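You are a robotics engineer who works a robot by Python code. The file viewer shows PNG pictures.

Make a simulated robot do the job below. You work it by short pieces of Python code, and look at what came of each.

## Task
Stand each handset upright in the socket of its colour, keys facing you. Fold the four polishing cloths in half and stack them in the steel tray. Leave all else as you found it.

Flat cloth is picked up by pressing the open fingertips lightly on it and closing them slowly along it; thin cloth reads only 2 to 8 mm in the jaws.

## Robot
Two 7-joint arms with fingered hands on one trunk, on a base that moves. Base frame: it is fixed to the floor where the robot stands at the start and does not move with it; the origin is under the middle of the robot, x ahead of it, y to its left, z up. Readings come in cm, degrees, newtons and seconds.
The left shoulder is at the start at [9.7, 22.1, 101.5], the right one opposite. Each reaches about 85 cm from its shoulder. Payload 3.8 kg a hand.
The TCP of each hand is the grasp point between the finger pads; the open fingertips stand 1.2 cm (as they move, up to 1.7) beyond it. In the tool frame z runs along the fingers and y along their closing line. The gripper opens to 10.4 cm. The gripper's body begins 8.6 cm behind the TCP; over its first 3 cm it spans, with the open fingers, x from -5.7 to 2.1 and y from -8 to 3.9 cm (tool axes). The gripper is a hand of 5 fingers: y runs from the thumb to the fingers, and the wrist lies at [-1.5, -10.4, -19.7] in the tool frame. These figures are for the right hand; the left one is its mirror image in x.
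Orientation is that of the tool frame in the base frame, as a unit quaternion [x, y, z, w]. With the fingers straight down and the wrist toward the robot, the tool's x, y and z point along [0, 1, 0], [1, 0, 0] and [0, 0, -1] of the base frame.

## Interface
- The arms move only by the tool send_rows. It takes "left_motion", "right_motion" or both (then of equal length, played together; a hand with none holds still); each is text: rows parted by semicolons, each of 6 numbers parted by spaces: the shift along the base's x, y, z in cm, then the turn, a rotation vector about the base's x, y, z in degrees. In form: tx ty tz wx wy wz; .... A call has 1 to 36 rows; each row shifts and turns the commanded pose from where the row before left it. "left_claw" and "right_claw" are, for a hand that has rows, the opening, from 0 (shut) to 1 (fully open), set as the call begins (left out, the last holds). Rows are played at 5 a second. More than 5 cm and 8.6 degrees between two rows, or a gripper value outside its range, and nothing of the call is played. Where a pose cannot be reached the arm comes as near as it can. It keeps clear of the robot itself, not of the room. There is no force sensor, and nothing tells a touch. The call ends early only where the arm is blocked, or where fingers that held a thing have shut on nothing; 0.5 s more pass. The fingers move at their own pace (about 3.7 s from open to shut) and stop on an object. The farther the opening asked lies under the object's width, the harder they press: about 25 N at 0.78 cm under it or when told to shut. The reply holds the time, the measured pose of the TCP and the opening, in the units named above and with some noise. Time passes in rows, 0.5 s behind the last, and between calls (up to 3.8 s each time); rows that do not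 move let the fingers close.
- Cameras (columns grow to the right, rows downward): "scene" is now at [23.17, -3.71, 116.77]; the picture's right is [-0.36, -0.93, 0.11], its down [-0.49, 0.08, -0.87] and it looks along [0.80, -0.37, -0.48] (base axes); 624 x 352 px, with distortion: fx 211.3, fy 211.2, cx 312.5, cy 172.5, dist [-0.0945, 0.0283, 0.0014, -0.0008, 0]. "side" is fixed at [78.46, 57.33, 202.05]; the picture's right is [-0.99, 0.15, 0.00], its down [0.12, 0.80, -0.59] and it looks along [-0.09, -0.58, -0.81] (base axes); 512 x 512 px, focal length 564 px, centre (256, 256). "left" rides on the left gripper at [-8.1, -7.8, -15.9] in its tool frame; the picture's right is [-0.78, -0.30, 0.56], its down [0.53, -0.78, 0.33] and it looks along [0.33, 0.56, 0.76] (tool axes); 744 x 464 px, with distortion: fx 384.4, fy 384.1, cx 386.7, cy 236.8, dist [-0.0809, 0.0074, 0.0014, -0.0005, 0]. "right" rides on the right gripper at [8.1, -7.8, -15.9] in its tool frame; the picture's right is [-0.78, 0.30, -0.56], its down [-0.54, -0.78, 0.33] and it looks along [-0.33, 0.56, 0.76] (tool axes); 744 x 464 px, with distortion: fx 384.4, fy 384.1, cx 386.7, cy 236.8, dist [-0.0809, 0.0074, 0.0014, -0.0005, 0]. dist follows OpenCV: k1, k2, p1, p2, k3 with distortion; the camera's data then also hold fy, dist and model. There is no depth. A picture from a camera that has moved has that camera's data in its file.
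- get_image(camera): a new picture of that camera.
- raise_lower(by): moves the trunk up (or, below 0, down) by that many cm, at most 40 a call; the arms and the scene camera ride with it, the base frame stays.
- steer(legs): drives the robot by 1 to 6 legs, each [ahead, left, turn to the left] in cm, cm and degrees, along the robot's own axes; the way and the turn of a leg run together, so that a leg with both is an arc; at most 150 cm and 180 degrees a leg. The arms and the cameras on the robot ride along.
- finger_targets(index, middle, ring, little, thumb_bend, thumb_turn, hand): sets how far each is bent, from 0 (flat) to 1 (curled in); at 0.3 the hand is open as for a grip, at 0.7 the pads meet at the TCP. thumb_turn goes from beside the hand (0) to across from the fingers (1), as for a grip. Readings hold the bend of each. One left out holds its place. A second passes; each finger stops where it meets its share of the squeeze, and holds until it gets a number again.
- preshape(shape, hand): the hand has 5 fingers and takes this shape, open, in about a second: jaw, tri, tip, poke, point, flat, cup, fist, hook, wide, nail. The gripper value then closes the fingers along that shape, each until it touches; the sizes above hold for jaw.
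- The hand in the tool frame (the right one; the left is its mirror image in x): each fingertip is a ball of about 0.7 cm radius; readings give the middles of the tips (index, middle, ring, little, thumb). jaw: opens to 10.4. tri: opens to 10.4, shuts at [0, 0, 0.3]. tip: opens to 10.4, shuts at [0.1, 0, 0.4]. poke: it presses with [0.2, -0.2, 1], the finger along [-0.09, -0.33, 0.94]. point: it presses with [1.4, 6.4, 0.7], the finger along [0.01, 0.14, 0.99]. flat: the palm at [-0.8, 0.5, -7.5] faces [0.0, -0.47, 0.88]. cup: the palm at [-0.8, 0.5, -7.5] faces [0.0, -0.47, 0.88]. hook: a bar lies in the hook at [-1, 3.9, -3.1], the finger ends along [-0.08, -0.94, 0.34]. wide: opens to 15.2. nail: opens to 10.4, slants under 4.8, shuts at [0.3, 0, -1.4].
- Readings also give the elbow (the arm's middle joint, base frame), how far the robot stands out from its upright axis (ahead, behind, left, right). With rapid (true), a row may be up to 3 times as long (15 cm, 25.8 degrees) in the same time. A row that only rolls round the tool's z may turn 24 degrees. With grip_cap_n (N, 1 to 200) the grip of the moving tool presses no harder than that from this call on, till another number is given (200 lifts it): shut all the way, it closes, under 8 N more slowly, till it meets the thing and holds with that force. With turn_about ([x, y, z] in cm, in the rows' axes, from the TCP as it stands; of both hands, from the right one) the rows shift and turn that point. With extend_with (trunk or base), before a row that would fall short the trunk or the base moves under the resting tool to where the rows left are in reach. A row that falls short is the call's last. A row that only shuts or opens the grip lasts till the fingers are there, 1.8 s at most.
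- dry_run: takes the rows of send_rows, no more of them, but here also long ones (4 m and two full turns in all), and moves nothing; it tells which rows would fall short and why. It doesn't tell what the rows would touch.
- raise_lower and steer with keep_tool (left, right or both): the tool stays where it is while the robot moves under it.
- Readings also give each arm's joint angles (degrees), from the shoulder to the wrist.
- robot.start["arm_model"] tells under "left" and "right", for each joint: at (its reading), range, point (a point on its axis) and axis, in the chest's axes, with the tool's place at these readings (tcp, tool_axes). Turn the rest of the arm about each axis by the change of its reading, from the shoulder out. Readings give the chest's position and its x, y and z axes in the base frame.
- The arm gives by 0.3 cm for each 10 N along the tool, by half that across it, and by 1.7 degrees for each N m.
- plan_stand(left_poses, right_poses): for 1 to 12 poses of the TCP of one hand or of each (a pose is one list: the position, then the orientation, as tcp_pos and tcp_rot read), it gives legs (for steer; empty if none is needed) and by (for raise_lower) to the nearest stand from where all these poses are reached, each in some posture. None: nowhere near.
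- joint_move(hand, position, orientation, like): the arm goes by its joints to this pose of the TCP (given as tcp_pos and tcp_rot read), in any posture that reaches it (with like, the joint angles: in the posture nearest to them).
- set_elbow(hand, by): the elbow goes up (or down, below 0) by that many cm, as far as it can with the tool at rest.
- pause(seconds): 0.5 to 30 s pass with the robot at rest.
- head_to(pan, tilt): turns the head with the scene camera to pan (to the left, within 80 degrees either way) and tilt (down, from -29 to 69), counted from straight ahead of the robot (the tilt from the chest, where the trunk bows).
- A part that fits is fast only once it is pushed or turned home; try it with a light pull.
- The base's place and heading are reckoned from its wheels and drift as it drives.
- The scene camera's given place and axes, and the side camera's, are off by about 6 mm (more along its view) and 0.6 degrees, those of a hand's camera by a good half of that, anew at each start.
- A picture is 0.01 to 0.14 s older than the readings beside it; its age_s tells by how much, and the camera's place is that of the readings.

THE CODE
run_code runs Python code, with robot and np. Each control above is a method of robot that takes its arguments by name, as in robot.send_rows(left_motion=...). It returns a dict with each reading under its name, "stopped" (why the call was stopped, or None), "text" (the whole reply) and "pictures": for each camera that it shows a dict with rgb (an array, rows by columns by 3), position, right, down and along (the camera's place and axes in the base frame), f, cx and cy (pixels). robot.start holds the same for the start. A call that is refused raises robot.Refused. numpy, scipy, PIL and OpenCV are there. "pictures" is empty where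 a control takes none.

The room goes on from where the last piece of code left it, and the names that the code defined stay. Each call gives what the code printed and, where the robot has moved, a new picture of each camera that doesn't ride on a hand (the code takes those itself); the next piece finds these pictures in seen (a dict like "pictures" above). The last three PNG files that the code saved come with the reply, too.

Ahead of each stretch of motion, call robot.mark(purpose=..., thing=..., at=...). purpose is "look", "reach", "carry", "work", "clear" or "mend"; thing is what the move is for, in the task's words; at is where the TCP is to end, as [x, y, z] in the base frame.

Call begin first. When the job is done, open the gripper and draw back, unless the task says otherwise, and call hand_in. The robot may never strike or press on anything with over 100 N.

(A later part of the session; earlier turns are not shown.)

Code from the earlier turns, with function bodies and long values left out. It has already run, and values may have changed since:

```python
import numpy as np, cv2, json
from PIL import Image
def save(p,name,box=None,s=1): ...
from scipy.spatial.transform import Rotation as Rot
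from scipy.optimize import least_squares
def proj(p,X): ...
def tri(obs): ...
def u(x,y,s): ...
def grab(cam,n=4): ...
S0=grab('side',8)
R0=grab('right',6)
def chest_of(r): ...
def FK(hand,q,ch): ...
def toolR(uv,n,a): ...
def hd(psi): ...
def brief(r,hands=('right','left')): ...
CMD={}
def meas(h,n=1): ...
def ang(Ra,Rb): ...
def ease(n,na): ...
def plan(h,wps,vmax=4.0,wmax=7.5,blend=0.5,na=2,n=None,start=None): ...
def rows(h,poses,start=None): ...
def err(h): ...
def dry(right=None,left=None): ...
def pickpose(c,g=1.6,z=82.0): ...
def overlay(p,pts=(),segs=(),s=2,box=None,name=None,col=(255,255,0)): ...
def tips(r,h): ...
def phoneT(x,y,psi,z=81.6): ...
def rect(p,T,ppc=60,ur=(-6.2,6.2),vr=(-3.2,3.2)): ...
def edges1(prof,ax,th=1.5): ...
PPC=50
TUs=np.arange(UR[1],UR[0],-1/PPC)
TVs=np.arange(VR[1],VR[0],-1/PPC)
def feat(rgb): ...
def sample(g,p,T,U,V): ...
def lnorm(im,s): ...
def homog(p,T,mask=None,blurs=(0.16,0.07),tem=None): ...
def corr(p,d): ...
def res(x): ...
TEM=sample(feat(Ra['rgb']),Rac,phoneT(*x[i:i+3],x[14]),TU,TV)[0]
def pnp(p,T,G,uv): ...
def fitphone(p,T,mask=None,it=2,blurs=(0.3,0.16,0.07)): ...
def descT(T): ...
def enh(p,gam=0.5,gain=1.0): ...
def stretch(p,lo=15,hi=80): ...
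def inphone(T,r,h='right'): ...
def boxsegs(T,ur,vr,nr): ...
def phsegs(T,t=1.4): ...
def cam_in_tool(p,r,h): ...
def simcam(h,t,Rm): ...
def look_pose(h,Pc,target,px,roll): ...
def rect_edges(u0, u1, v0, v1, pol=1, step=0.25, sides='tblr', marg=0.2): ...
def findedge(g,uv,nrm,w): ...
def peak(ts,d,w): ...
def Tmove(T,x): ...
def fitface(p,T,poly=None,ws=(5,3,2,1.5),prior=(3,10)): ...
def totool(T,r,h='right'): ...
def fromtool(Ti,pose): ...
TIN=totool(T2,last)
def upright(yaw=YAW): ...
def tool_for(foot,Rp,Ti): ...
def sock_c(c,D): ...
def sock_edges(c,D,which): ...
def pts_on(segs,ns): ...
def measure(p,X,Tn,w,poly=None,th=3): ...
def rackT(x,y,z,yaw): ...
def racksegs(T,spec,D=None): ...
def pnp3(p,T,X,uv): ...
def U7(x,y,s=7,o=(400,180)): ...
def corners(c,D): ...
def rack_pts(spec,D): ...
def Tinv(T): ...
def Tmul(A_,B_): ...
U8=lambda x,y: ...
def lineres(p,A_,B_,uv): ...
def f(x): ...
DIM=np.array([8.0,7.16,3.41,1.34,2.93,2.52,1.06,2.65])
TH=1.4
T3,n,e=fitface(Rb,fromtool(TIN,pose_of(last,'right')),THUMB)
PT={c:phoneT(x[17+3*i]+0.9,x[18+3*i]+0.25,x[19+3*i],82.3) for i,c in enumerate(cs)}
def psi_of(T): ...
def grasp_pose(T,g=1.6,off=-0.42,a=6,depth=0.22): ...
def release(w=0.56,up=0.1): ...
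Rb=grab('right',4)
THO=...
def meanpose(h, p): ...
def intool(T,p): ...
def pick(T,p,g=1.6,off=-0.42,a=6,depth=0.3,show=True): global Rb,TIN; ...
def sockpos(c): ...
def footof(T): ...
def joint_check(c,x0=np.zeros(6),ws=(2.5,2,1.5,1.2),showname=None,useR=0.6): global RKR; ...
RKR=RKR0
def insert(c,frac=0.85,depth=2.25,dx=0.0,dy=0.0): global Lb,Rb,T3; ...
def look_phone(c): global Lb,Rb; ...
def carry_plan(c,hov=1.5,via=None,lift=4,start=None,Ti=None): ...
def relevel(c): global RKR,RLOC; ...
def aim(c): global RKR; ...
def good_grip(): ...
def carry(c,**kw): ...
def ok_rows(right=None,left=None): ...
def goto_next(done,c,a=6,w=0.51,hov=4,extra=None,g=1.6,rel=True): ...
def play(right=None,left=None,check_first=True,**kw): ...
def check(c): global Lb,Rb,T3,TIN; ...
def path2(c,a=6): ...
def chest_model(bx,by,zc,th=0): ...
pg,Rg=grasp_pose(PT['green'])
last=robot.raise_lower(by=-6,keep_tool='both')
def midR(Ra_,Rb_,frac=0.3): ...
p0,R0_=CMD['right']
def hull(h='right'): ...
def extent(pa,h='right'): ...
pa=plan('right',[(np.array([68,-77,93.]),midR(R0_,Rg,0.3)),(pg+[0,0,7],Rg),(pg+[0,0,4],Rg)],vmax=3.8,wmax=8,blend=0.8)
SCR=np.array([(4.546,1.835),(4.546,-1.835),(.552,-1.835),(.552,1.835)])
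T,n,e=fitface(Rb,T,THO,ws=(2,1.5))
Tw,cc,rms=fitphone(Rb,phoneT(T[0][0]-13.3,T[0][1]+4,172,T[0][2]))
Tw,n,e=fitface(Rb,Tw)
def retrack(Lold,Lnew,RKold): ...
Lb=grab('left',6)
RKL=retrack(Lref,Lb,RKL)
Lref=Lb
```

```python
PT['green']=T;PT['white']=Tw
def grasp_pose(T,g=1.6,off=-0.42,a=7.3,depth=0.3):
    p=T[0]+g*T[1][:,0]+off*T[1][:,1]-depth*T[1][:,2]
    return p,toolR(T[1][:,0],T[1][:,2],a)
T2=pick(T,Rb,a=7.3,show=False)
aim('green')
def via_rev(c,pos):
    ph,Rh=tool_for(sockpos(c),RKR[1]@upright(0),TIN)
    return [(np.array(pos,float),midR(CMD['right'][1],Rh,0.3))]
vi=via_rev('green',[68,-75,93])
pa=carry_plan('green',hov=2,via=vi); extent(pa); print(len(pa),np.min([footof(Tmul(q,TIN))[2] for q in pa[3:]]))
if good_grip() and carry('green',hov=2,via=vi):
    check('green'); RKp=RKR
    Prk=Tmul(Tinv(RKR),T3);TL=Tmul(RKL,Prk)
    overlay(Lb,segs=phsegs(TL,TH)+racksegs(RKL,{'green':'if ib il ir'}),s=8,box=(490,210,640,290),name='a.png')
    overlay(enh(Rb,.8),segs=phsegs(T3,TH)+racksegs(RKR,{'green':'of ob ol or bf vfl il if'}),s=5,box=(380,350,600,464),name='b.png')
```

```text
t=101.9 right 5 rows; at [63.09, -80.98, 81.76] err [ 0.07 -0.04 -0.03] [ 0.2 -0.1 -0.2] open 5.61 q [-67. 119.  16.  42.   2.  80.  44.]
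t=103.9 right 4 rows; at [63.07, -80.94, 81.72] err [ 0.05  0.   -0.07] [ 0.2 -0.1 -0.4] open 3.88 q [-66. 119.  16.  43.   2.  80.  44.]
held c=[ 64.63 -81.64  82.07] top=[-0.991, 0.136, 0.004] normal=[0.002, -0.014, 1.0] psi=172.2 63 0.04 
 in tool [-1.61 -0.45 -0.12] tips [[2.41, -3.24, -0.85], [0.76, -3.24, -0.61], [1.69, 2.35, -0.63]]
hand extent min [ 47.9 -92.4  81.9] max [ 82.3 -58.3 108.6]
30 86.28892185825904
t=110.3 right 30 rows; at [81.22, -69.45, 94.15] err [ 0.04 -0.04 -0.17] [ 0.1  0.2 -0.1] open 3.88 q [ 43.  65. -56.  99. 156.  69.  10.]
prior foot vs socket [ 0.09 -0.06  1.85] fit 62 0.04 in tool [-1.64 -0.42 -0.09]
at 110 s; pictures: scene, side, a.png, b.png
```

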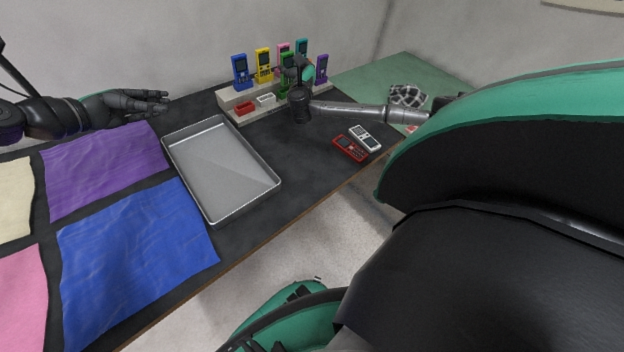

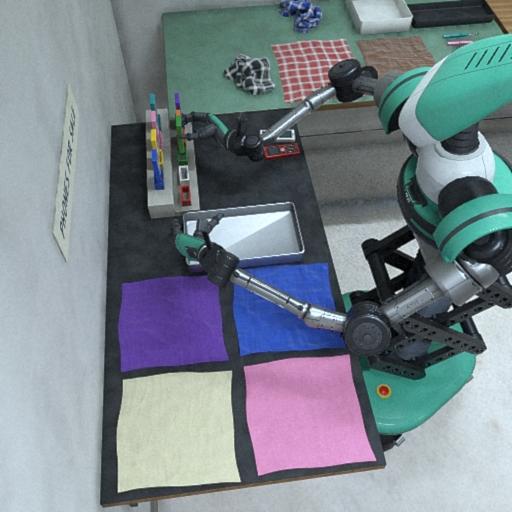

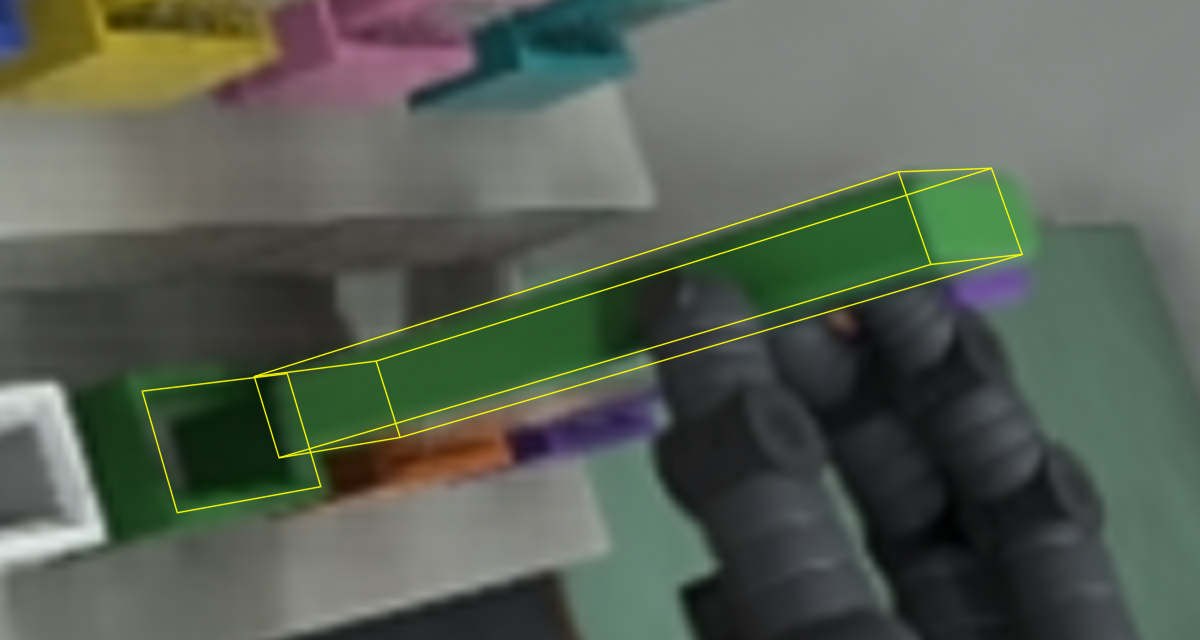

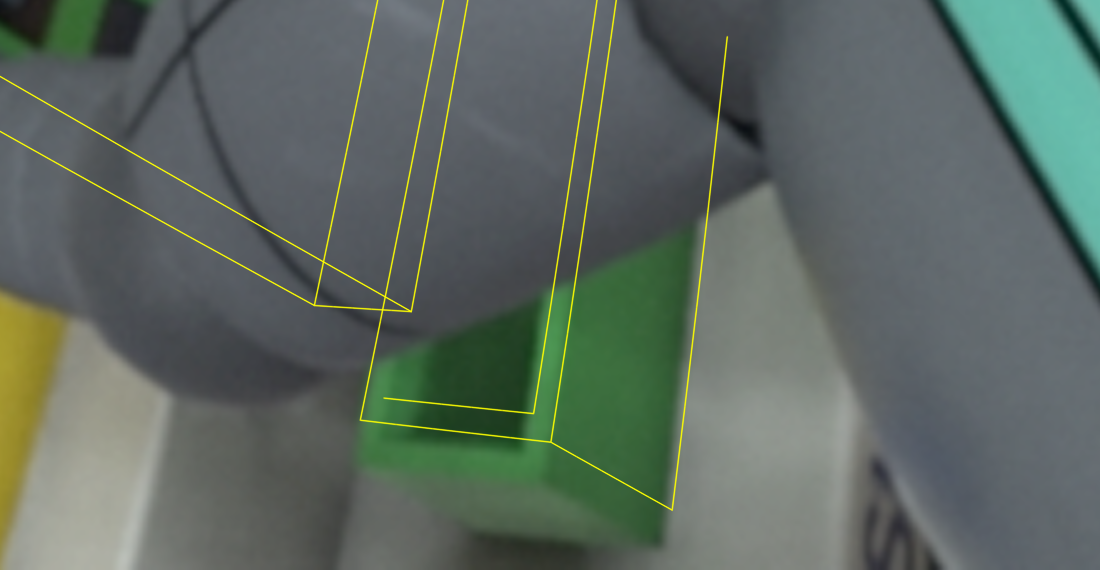

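```python
RKR=RKp; d=joint_check('green',np.array([0.05,0.6,0,0,0,0]))
```

```text
shift [ 0.09  0.47  0.01  0.11 -0.3   0.55] n 30 53 med 0.14 
 foot vs socket [ 0.02 -0.53  1.84] top [0.016, 0.013, 1.0] normal [-1.0, 0.009, 0.015] 
 socket [ 82.08 -68.55  85.43] [ 0.19 -2.97 -1.43]
at 110 s; pictures: a.png
```

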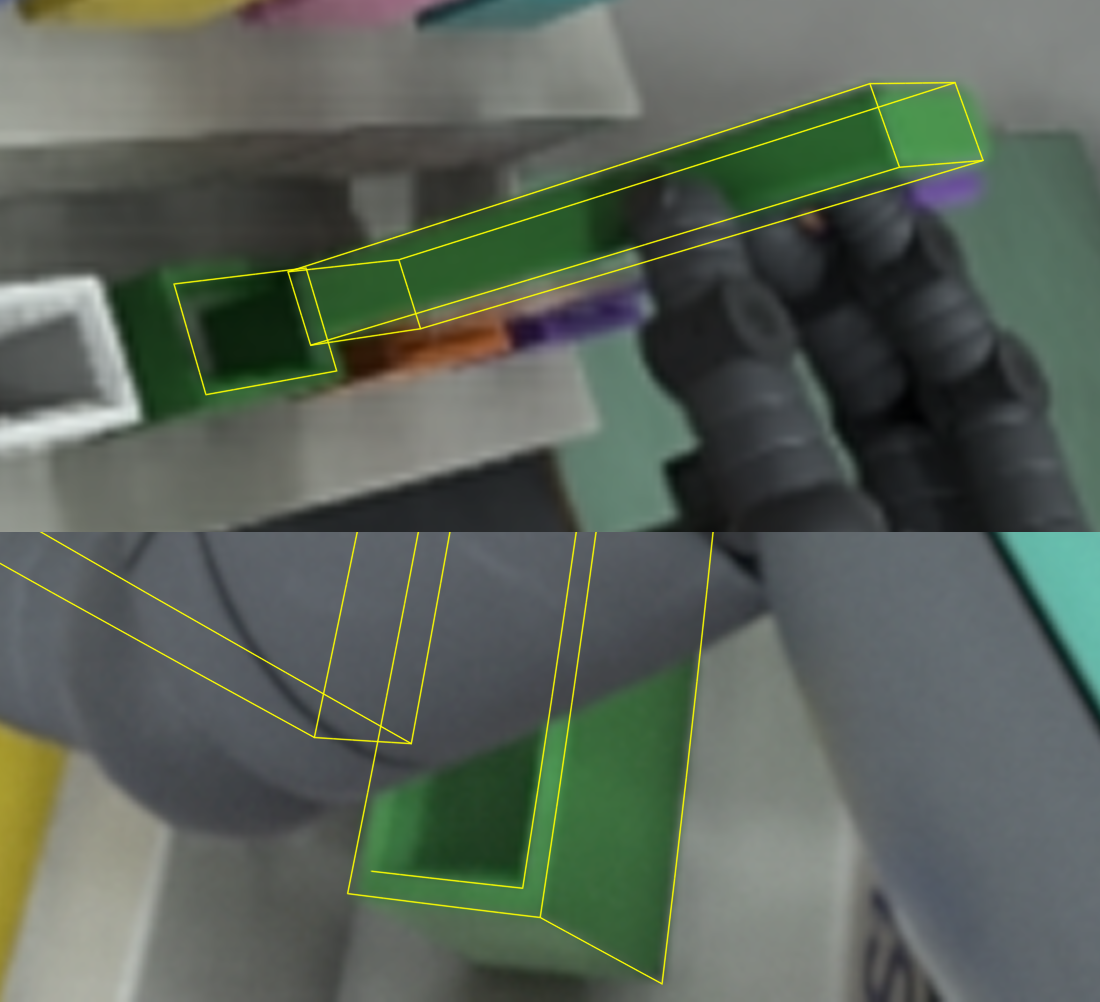

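```python
insert('green',dx=0.03,depth=2.35,frac=0.7)
RKW=relevel('green')
PT['red']=phoneT(52.3,-69.5,2.5,82.1)
p0,R0_=CMD['right']
for c in('red','white'):
    pg,Rg=grasp_pose(PT[c]); Ti=Tmul(Tinv((pg,Rg)),PT[c]); aim(c)
    ph,Rh=tool_for(sockpos(c)+[0,0,-2.3],RKR[1]@upright(0),Ti)
    if c=='red': w=[(p0+[-5,0,1],R0_),(pg+[0,0,7],Rg),(pg,Rg)]; w2=[(pg+[0,0,4],Rg),(ph+[-6,0,6],Rh),(ph+[0,0,4],Rh),(ph,Rh)]
    else: w=[(p0+[-5,0,1],R0_),(np.array([62,-72,93.]),midR(R0_,Rg)),(pg+[0,0,7],Rg),(pg,Rg)]; w2=[(pg+[0,0,4],Rg),(np.array([62,-68,93.]),midR(Rg,Rh)),(ph+[-6,0,6],Rh),(ph+[0,0,4],Rh),(ph,Rh)]
    print(c); dry(w+w2)
```

```text
turn [ 0.5  -0.64  0.37]
t=111.9 right 7 rows; at [81.12, -68.9, 89.99] err [ 0.01  0.05 -0.13] [0.4 0.2 0.1] open 3.88 q [ 42.  62. -59.  94. 151.  69.  16.]
foot z rel [-0.05  0.   -2.33] slip [-0.03  0.01  0.  ] [-0.   0.5 -0.9]
red
every row is in reach
right fingertips at the last pose, as now bent (base frame): [[82.0, -55.7, 90.8], [81.8, -55.8, 89.0], [74.8, -52.4, 88.0], [74.2, -52.3, 86.8], [81.9, -50.2, 89.8]]
white
every row is in reach
right fingertips at the last pose, as now bent (base frame): [[81.8, -63.7, 90.8], [81.7, -63.8, 89.0], [74.7, -60.4, 88.0], [74.1, -60.3, 86.8], [81.8, -58.2, 89.8]]
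at 112 s; pictures: scene, side, a.png
```

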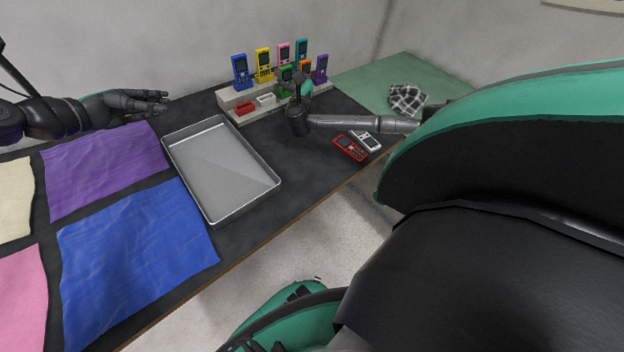

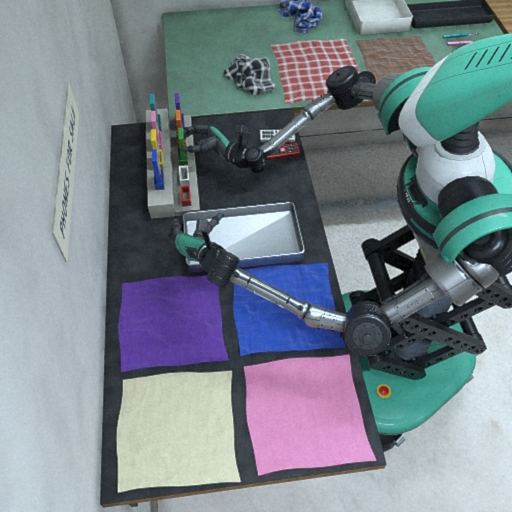

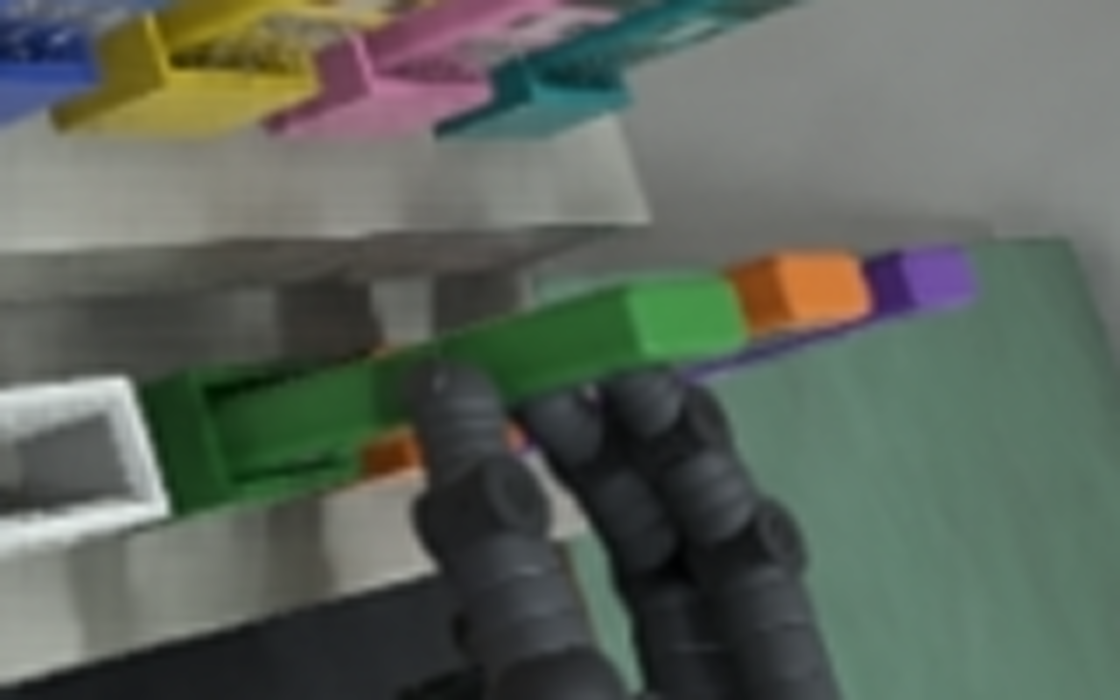

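```python
def look_phone(c):
    global Rb,Lb
    Rb=grab('right',4);Lb=grab('left',4)
    T=PT[c]; g=feat(Rb['rgb'])
    us=np.arange(8,-8,-1/PPC);vs=np.arange(5,-5,-1/PPC);V,U=np.meshgrid(vs,us)
    im=lnorm(cv2.GaussianBlur(sample(g,Rb,T,U,V)[0].astype(np.float32),(0,0),4),25).astype(np.float32)
    tm=lnorm(cv2.GaussianBlur(TEM.astype(np.float32),(0,0),4),25).astype(np.float32)[10:380,12:-12]
    m=cv2.matchTemplate(im,tm,cv2.TM_CCOEFF_NORMED);i,j=np.unravel_index(m.argmax(),m.shape)
    T=(T[0]+T[1]@[us[i]-TUs[10],vs[j]-TVs[12],0],T[1])
    T,n,e=fitface(Rb,T,THO,ws=(4,3,2,1.5));print(c,descT(T),'ncc %.2f'%m.max(),n,round(e,2),'elbow',last['right_elbow'])
    overlay(enh(Rb,.8),segs=phsegs(T,TH),s=1.6,name='a.png');save(Lb,'b.png',(400,120,700,320),3)
    return T
T=goto_next('green','red',a=7.3,w=0.51)
```

```text
t=113.0 right 3 rows; at [81.1, -68.87, 89.88] err [-0.01  0.08 -0.14] [0.4 0.2 0.1] open 5.51 q [ 42.  62. -59.  94. 151.  68.  16.]
t=117.5 right 17 rows; at [53.86, -69.84, 85.64] err [-0.06  0.01 -0.16] [-0.1 -0.1 -0.5] open 5.41 q [  17.    2.   23.  123.  138.  113. -141.]
red c=[ 52.2  -69.65  82.07] top=[0.999, 0.037, 0.022] normal=[-0.022, -0.0, 1.0] psi=2.1 ncc 0.88 87 0.05 elbow [30.38, -48.4, 85.81]
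at 117 s; pictures: scene, side, a.png, b.png
```

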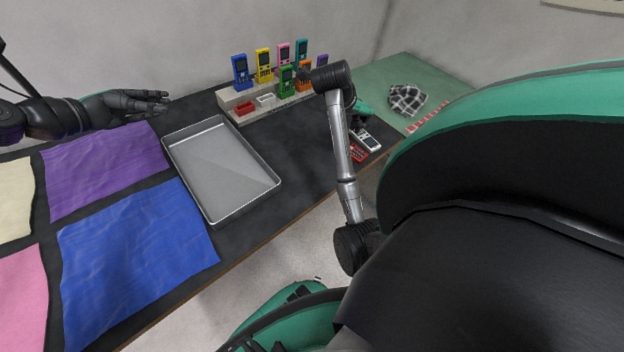

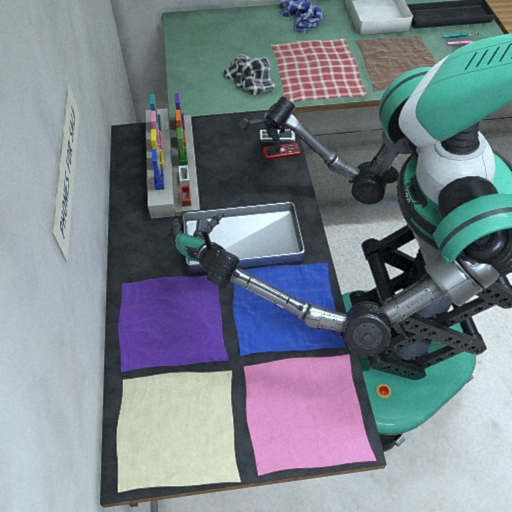

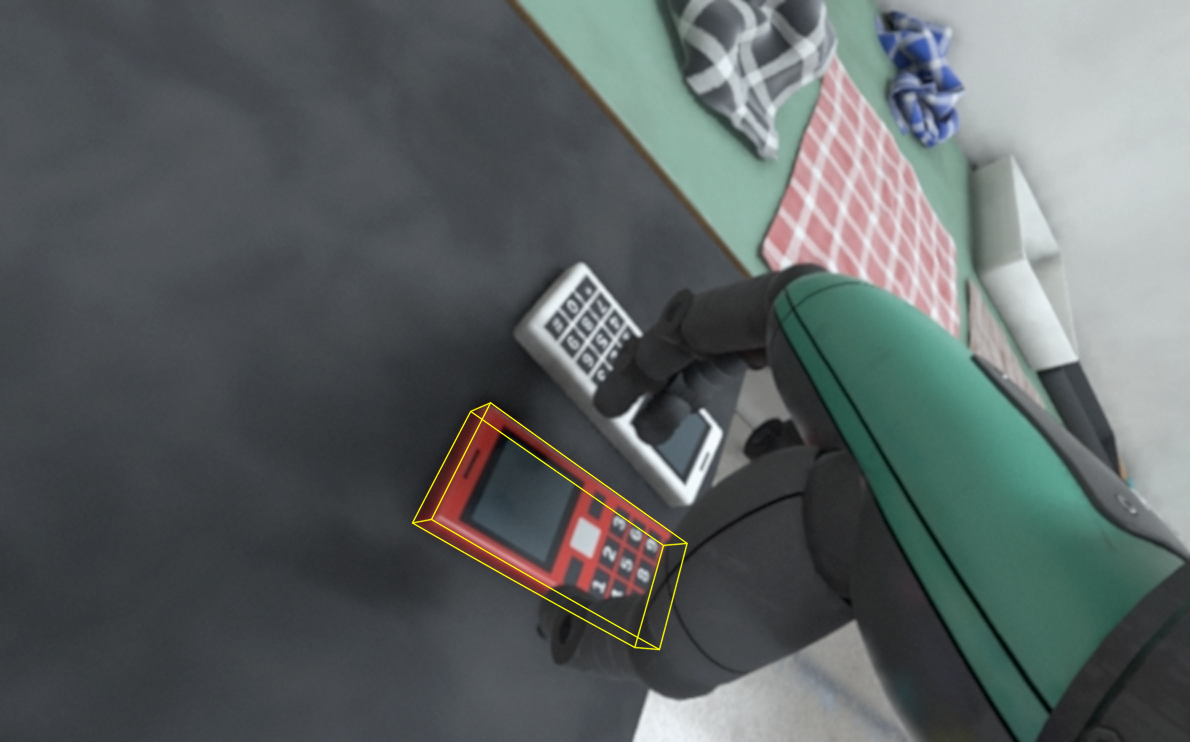

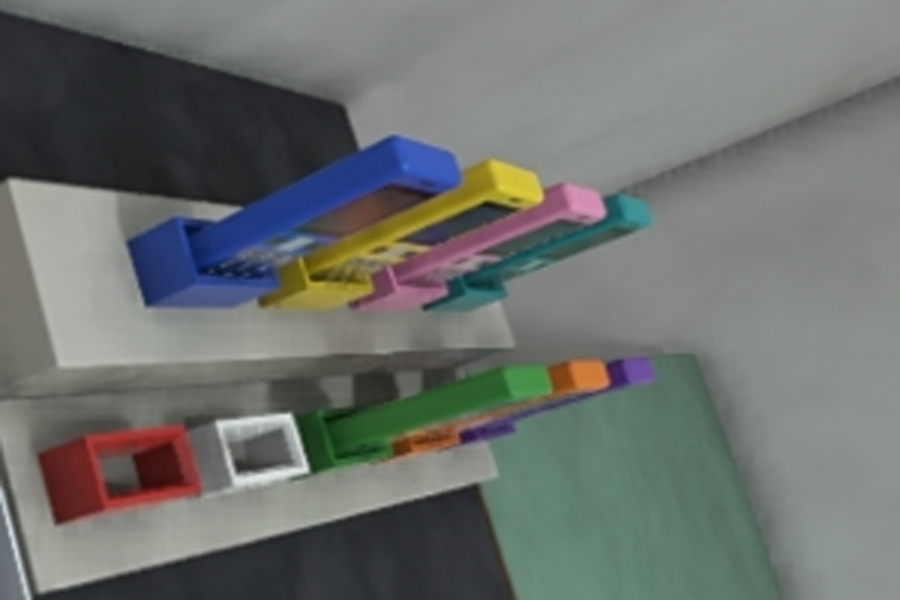

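```python
ch=chest_of(last); p_,R_,Ps,As=FK('right',last['right_joint angles'],ch)
print(Ps[5],As[5])
Cb=grab('scene',4);Sb=grab('side',6);Lb=grab('left',4)
pts=[(Ps[5]+k*As[5],0.25 if k else 0.6) for k in range(-8,9,2)]+[(Ps[5]+10*As[5],1.0)]
i1=overlay(Cb,pts,s=6,box=(280,40,380,140));i2=overlay(Sb,pts,s=7.5,box=(240,80,320,160))
Image.fromarray(np.hstack([i1[:600],i2[:600]])).save('a.png')
overlay(Lb,pts,s=1.6,name='b.png')
# tray rim corners
print([tri([(S0,a_),(R0,b_)]) for a_,b_ in[((293.5,203.5),u(572,333,1.6)),((304,252),u(350,178,1.6)),((183.5,214),u(680,117,1.6))]])
```

```text
[ 54.44 -59.31 105.46] [ 0.71  0.53 -0.47]
[(array([ 52.61, -44.7 ,  84.35]), [array([-0.9, -1.4]), array([-4.2,  0.5])]), (array([ 53.03, -27.44,  84.3 ]), [array([-0.5, -0.4]), array([-1.7,  0.3])]), (array([ 83.06, -45.54,  84.22]), [array([-0.5, -1.4]), array([-2.5,  0.1])])]
at 117 s; pictures: a.png, b.png
```

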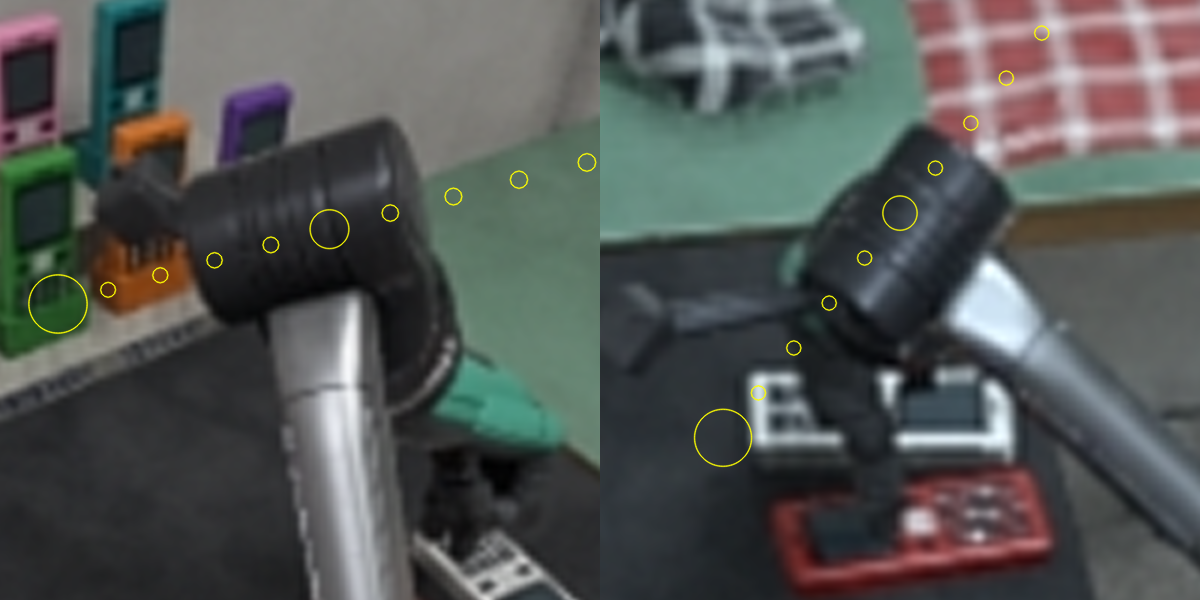

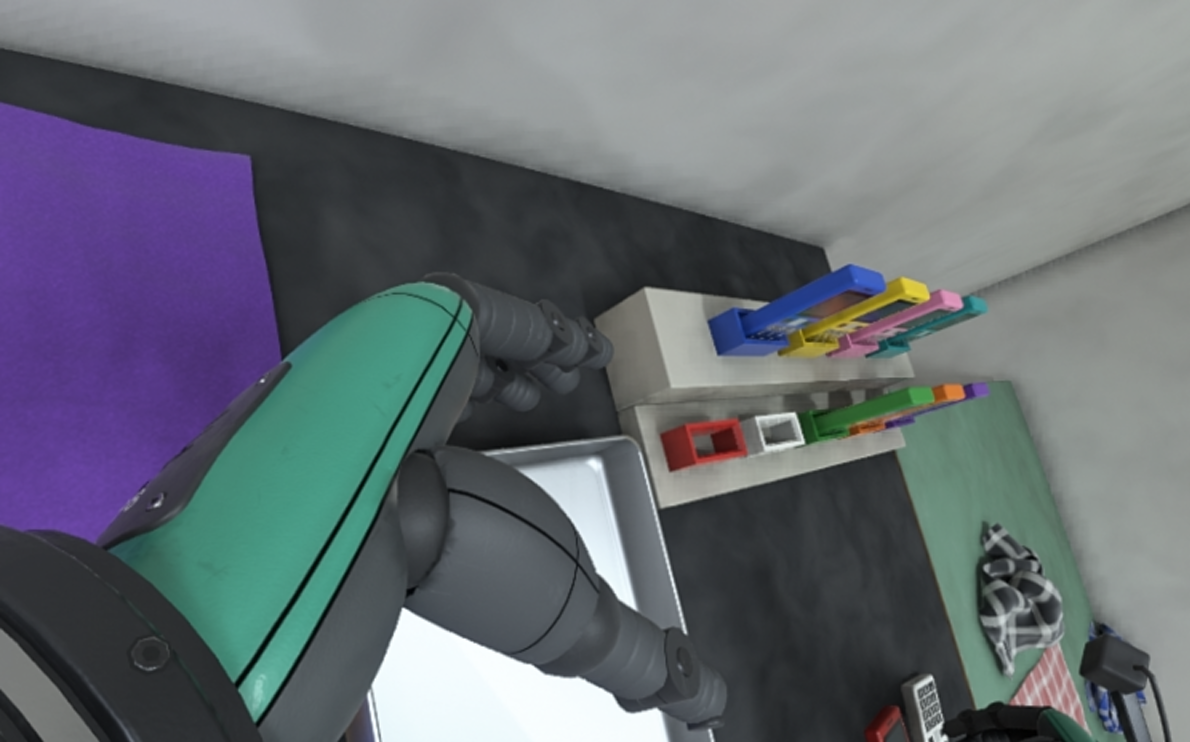

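```python
T2=pick(T,Rb,g=2.1,a=9.5,depth=0.28,show=False)
aim('red');print(sockpos('red'))
if good_grip() and carry('red',hov=1.8):
    check('red'); RKp=RKR
    Prk=Tmul(Tinv(RKR),T3);TL=Tmul(RKL,Prk)
    overlay(Lb,segs=phsegs(TL,TH)+racksegs(RKL,{'red':'if ib il ir'}),s=6,box=(405,210,605,310),name='a.png')
    overlay(enh(Rb,.8),segs=phsegs(T3,TH)+racksegs(RKR,{'red':'of ob ol or bf vfl il if'}),s=5,box=(380,350,600,464),name='b.png')
    p_,R_,Ps,As=FK('right',last['right_joint angles'],chest_of(last));print('wrist',Ps[5],As[5],'elbow',Ps[3])
```

```text
t=118.6 right 4 rows; at [54.32, -70.06, 81.85] err [-0.02 -0.03 -0.09] [-0.3  0.  -0.1] open 5.41 q [  14.   -0.   24.  119.  139.  108. -137.]
t=120.0 right 4 rows; at [54.32, -70.05, 81.87] err [-0.02 -0.02 -0.07] [-0.3 -0.1 -0.1] open 3.94 q [  14.   -0.   24.  119.  139.  108. -137.]
held c=[ 52.18 -69.63  82.11] top=[0.999, 0.03, 0.022] normal=[-0.022, 0.009, 1.0] psi=1.7 55 0.04 
 in tool [-2.16 -0.46  0.07] tips [[2.8, -3.24, -0.79], [1.11, -3.29, -0.47], [2.08, 2.31, -0.56]]
[ 82.33 -52.55  85.43]
t=124.0 right 18 rows; at [81.38, -52.95, 94.6] err [-0.05  0.01 -0.09] [ 0.1  0.2 -0.1] open 3.91 q [ 19.  12. -16. 104. 124.  63. -31.]
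prior foot vs socket [0.03 0.01 1.74] fit 55 0.04 in tool [-2.19 -0.41  0.11]
wrist [ 61.83 -42.07  95.54] [ 0.21  0.41 -0.89] elbow [ 31.69 -51.88  86.6 ]
at 124 s; pictures: scene, side, a.png, b.png
```

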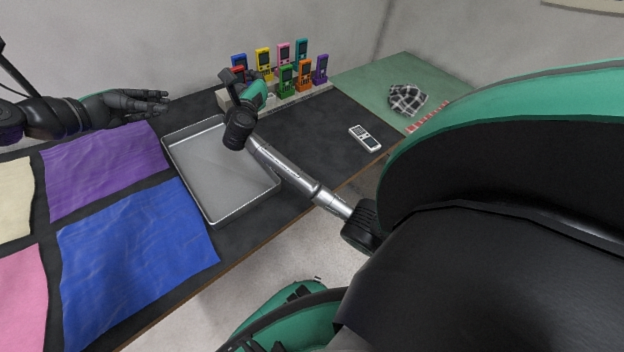

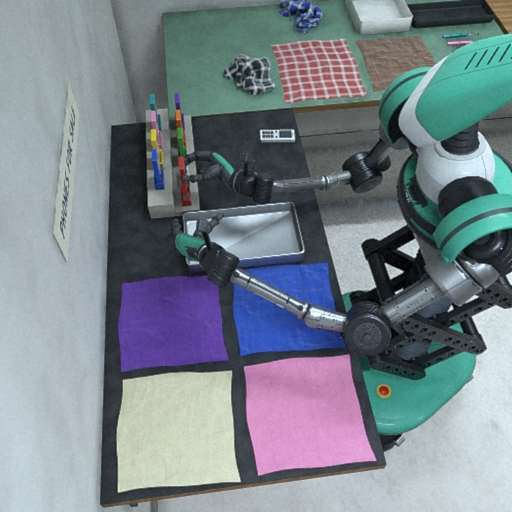

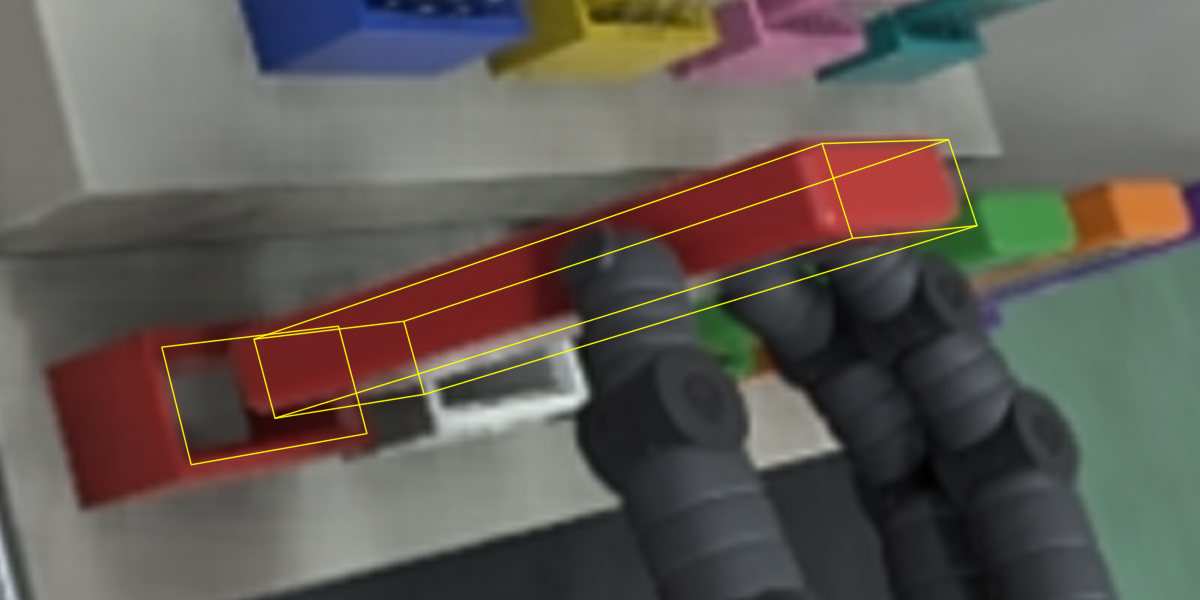

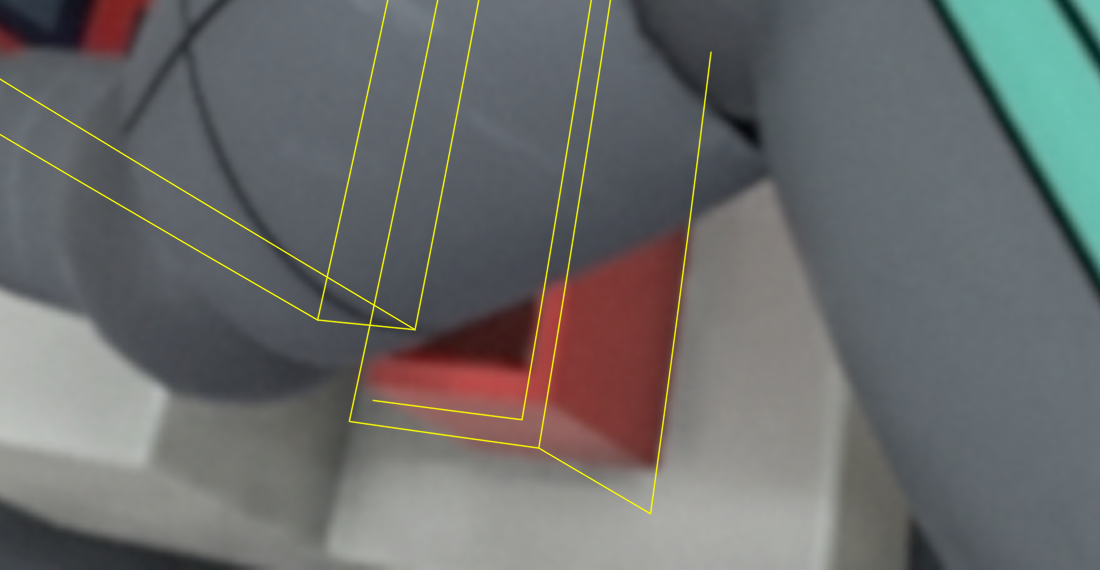

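```python
RKR=RKp; d=joint_check('red',np.array([-0.1,-0.55,0,0,0,0])); print(Ps[4],Ps[5])
```

```text
shift [-0.14 -0.43  0.12  0.15 -0.06 -0.35] n 32 36 med 0.09 
 foot vs socket [0.15 0.45 1.61] top [0.011, 0.01, 1.0] normal [-1.0, -0.004, 0.011] 
 socket [ 82.19 -52.99  85.54] [ 0.33 -3.03 -1.78]
[ 42.17 -49.03  87.66] [ 61.83 -42.07  95.54]
at 124 s; pictures: a.png
```

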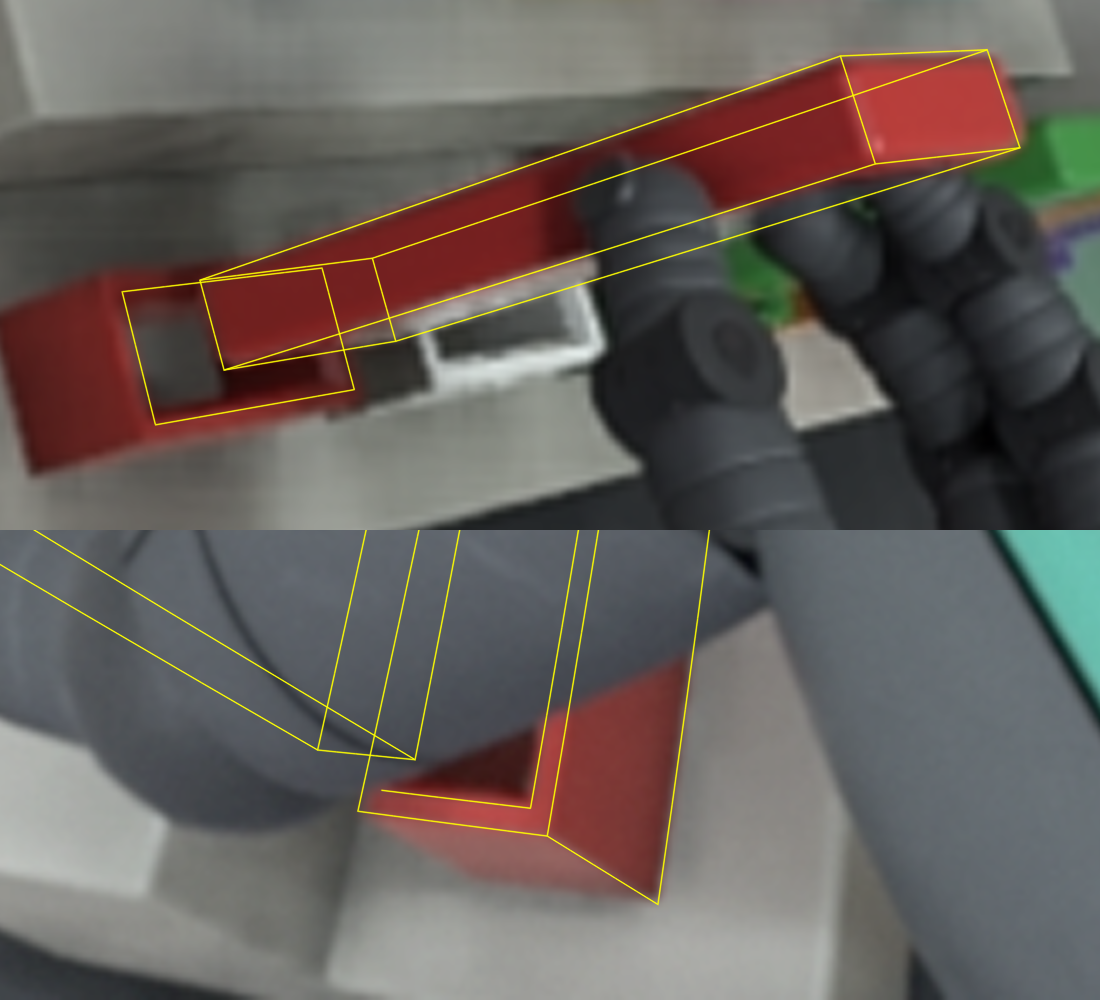

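```python
RKgreen=RKW
insert('red',dx=0.03,depth=2.35,frac=0.6)
```

```text
turn [ 0.33 -0.4  -0.14]
t=125.8 right 7 rows; at [81.16, -53.45, 90.65] err [-0.09 -0.   -0.07] [0.2 0.3 0.1] open 3.91 q [ 17.  13. -16. 100. 120.  60. -24.]
foot z rel [-0.08 -0.01 -2.29] slip [ 0.02 -0.02 -0.  ] [0.3 0.6 0. ]
at 126 s; pictures: scene, side, a.png
```

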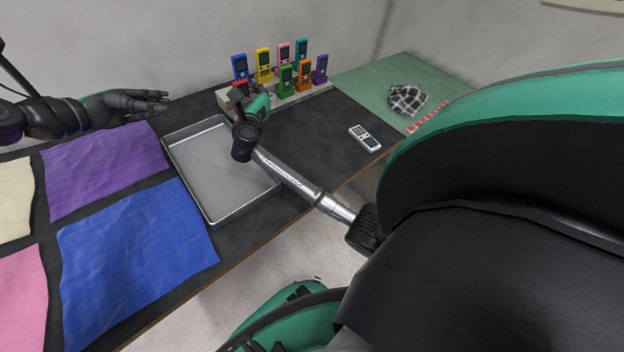

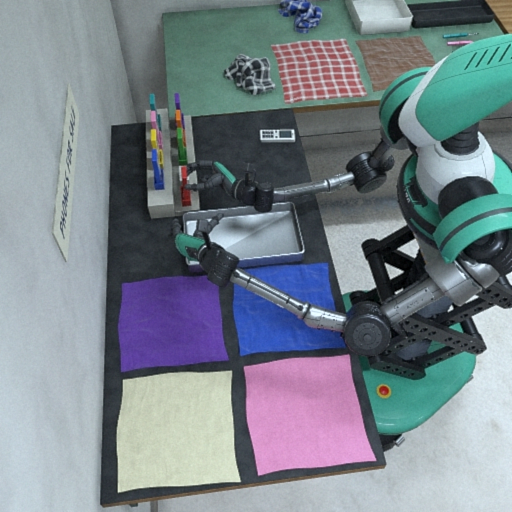

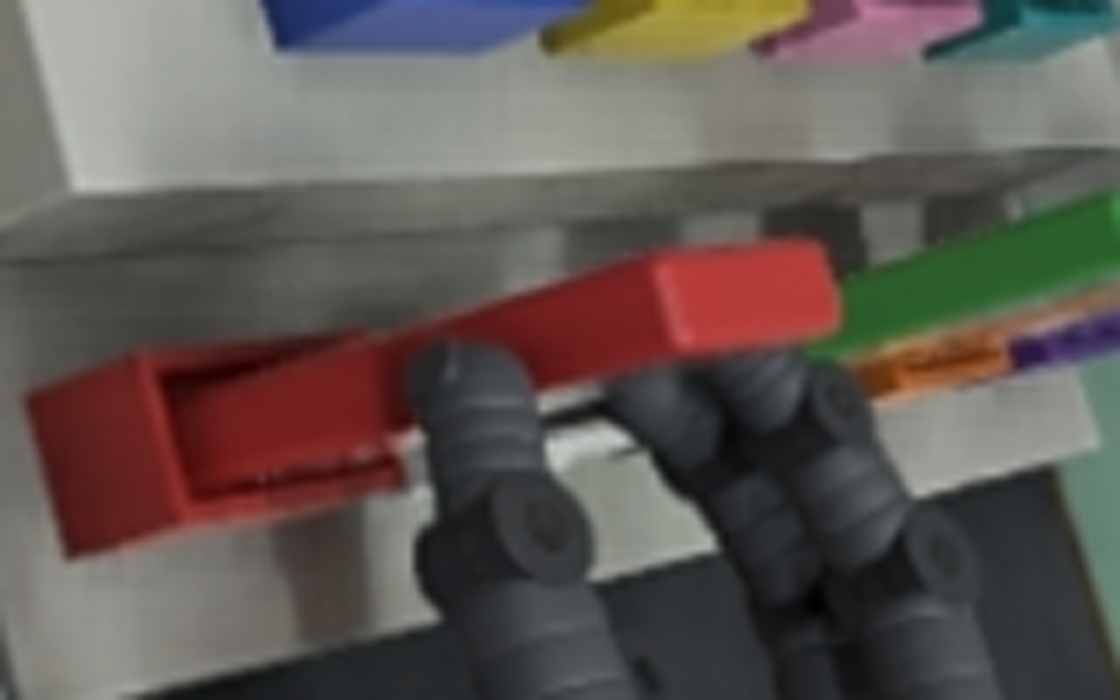

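```python
RKred=relevel('red')
p0,R0_=CMD['right'];pg,Rg=grasp_pose(PT['white'])
ex=[(p0+[-7,-2,4],R0_),(np.array([62,-68,95.]),midR(R0_,Rg))]
pa=plan('right',[(p0+[-5,0,1],R0_)]+ex+[(pg+[0,0,7],Rg),(pg+[0,0,4],Rg)],vmax=3.8,wmax=7.5,blend=0.6);print(len(pa));extent(pa)
T=goto_next('red','white',a=7.3,w=0.54,extra=ex)
```

```text
29
hand extent min [ 36.  -87.6  84.8] max [ 81.1 -42.7 108.2]
t=126.8 right 3 rows; at [81.13, -53.44, 90.51] err [-0.12  0.01 -0.11] [0.2 0.3 0.1] open 5.47 q [ 17.  13. -16. 100. 120.  60. -24.]
t=133.1 right 29 rows; at [49.74, -76.86, 85.69] err [-0.11  0.01 -0.16] [0.4 0.1 0. ] open 5.61 q [ -44.   66.   53.   90.  115.  -90. -103.]
white c=[ 51.49 -77.77  82.03] top=[-0.989, 0.149, -0.0] normal=[-0.002, -0.008, 1.0] psi=171.4 ncc 0.89 84 0.05 elbow [17.2, -74.18, 107.02]
at 133 s; pictures: scene, side, a.png, b.png
```

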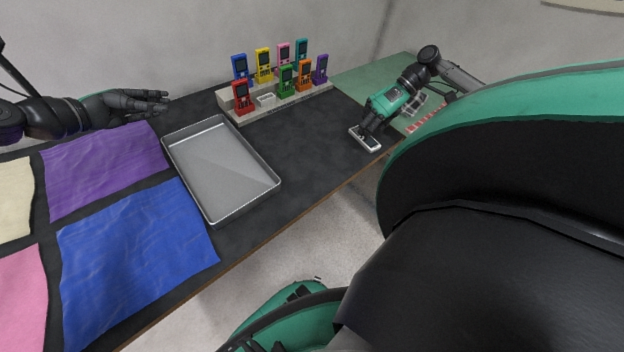

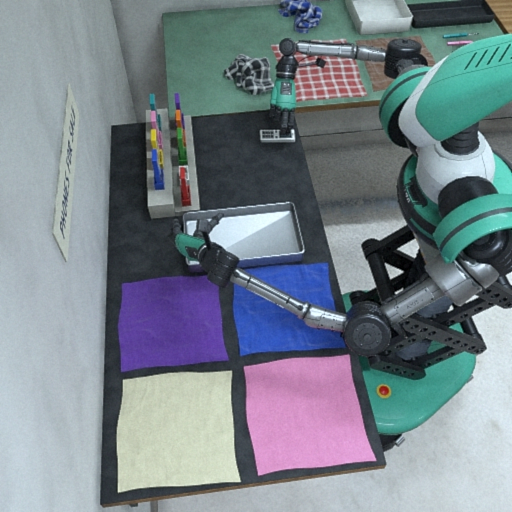

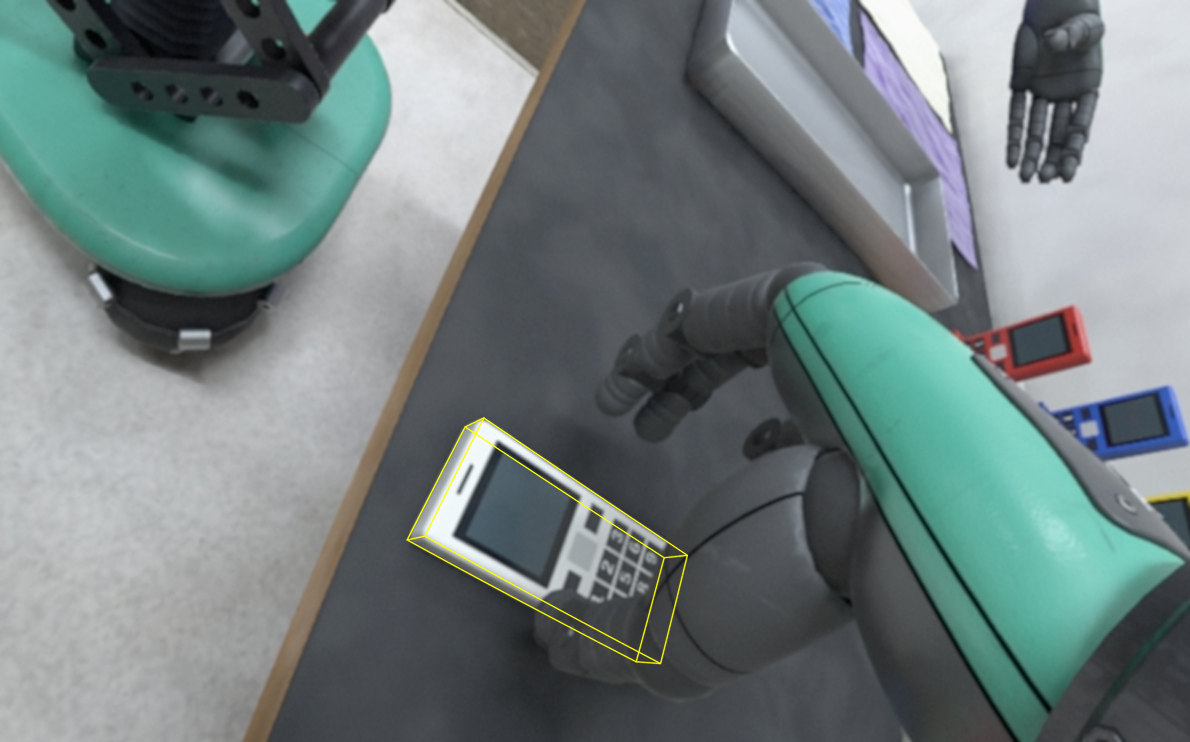

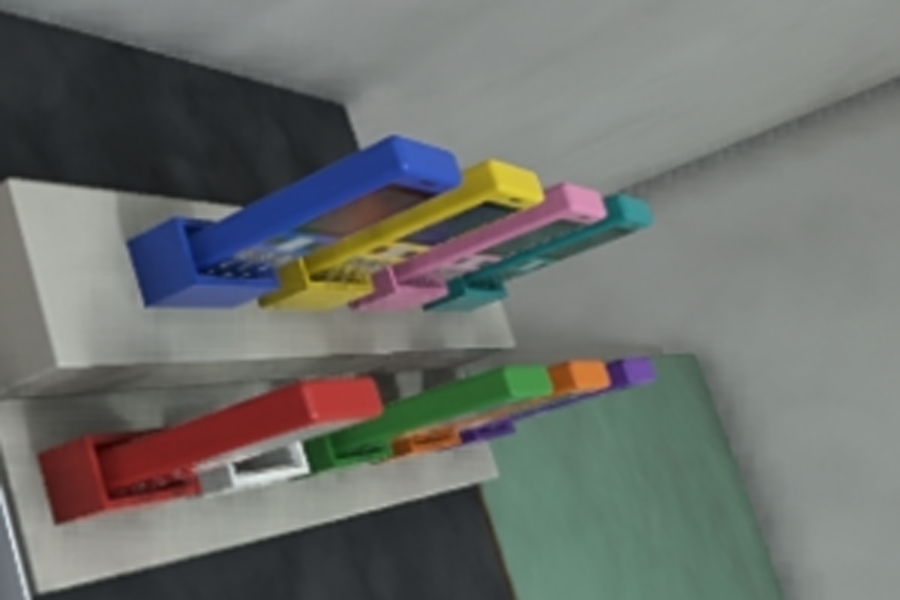

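```python
T2=pick(T,Rb,g=1.8,a=8.5,depth=0.3,show=False)
RKW=RKred;aim('white');print(sockpos('white'))
vi=via_rev('white',[62,-68,93])
pa=carry_plan('white',hov=1.8,via=vi); extent(pa); print(len(pa),np.min([footof(Tmul(q,TIN))[2] for q in pa[3:]]))
print([q[0].round(1).tolist() for q in pa[-8:]])
if good_grip() and carry('white',hov=1.8,via=vi):
    check('white'); RKp=RKR
    Prk=Tmul(Tinv(RKR),T3);TL=Tmul(RKL,Prk)
    overlay(Lb,segs=phsegs(TL,TH)+racksegs(RKL,{'white':'if ib il ir'}),s=7,box=(450,210,620,300),name='a.png')
    overlay(enh(Rb,.8),segs=phsegs(T3,TH)+racksegs(RKR,{'white':'of ob ol or bf vfl il if'}),s=4,box=(280,230,600,464),name='b.png')
    p_,R_,Ps,As=FK('right',last['right_joint angles'],chest_of(last));print('wrist',Ps[5],As[5],'elbow',Ps[3],Ps[4])
```

```text
t=134.1 right 4 rows; at [49.7, -77.01, 81.69] err [-0.09  0.05 -0.12] [ 0.4  0.2 -0.1] open 5.61 q [ -45.   67.   47.   88.  116.  -83. -109.]
t=135.8 right 4 rows; at [49.69, -77.02, 81.71] err [-0.1   0.04 -0.1 ] [0.4 0.2 0. ] open 3.88 q [ -45.   67.   47.   88.  115.  -83. -109.]
held c=[ 51.54 -77.79  82.09] top=[-0.987, 0.158, 0.0] normal=[-0.002, -0.013, 1.0] psi=170.9 57 0.03 
 in tool [-1.9  -0.46 -0.1 ] tips [[2.69, -3.15, -0.91], [1.03, -3.2, -0.63], [1.95, 2.36, -0.73]]
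[ 82.06 -60.99  85.54]
hand extent min [ 35.5 -87.5  81.8] max [ 82.4 -50.4 109. ]
30 86.39799983377986
[[71.4, -63.3, 95.9], [72.4, -62.8, 96.2], [73.4, -62.3, 96.5], [74.4, -61.8, 96.8], [76.1, -61.5, 96.8], [79.1, -61.4, 96.1], [80.7, -61.4, 95.2], [81.2, -61.4, 94.5]]
t=142.5 right 30 rows; at [81.22, -61.23, 94.36] err [-0.03  0.17 -0.18] [-0.1 -0.  -0.1] open 3.84 q [ 22.  38. -24. 104. 140.  68. -15.]
prior foot vs socket [-0.1   0.08  1.69] fit 57 0.04 in tool [-1.92 -0.42 -0.13]
wrist [ 61.75 -50.15  94.85] [ 0.07  0.2  -0.98] elbow [ 31.83 -63.6   91.96] [ 42.23 -60.36  91.4 ]
at 142 s; pictures: scene, side, a.png, b.png
```

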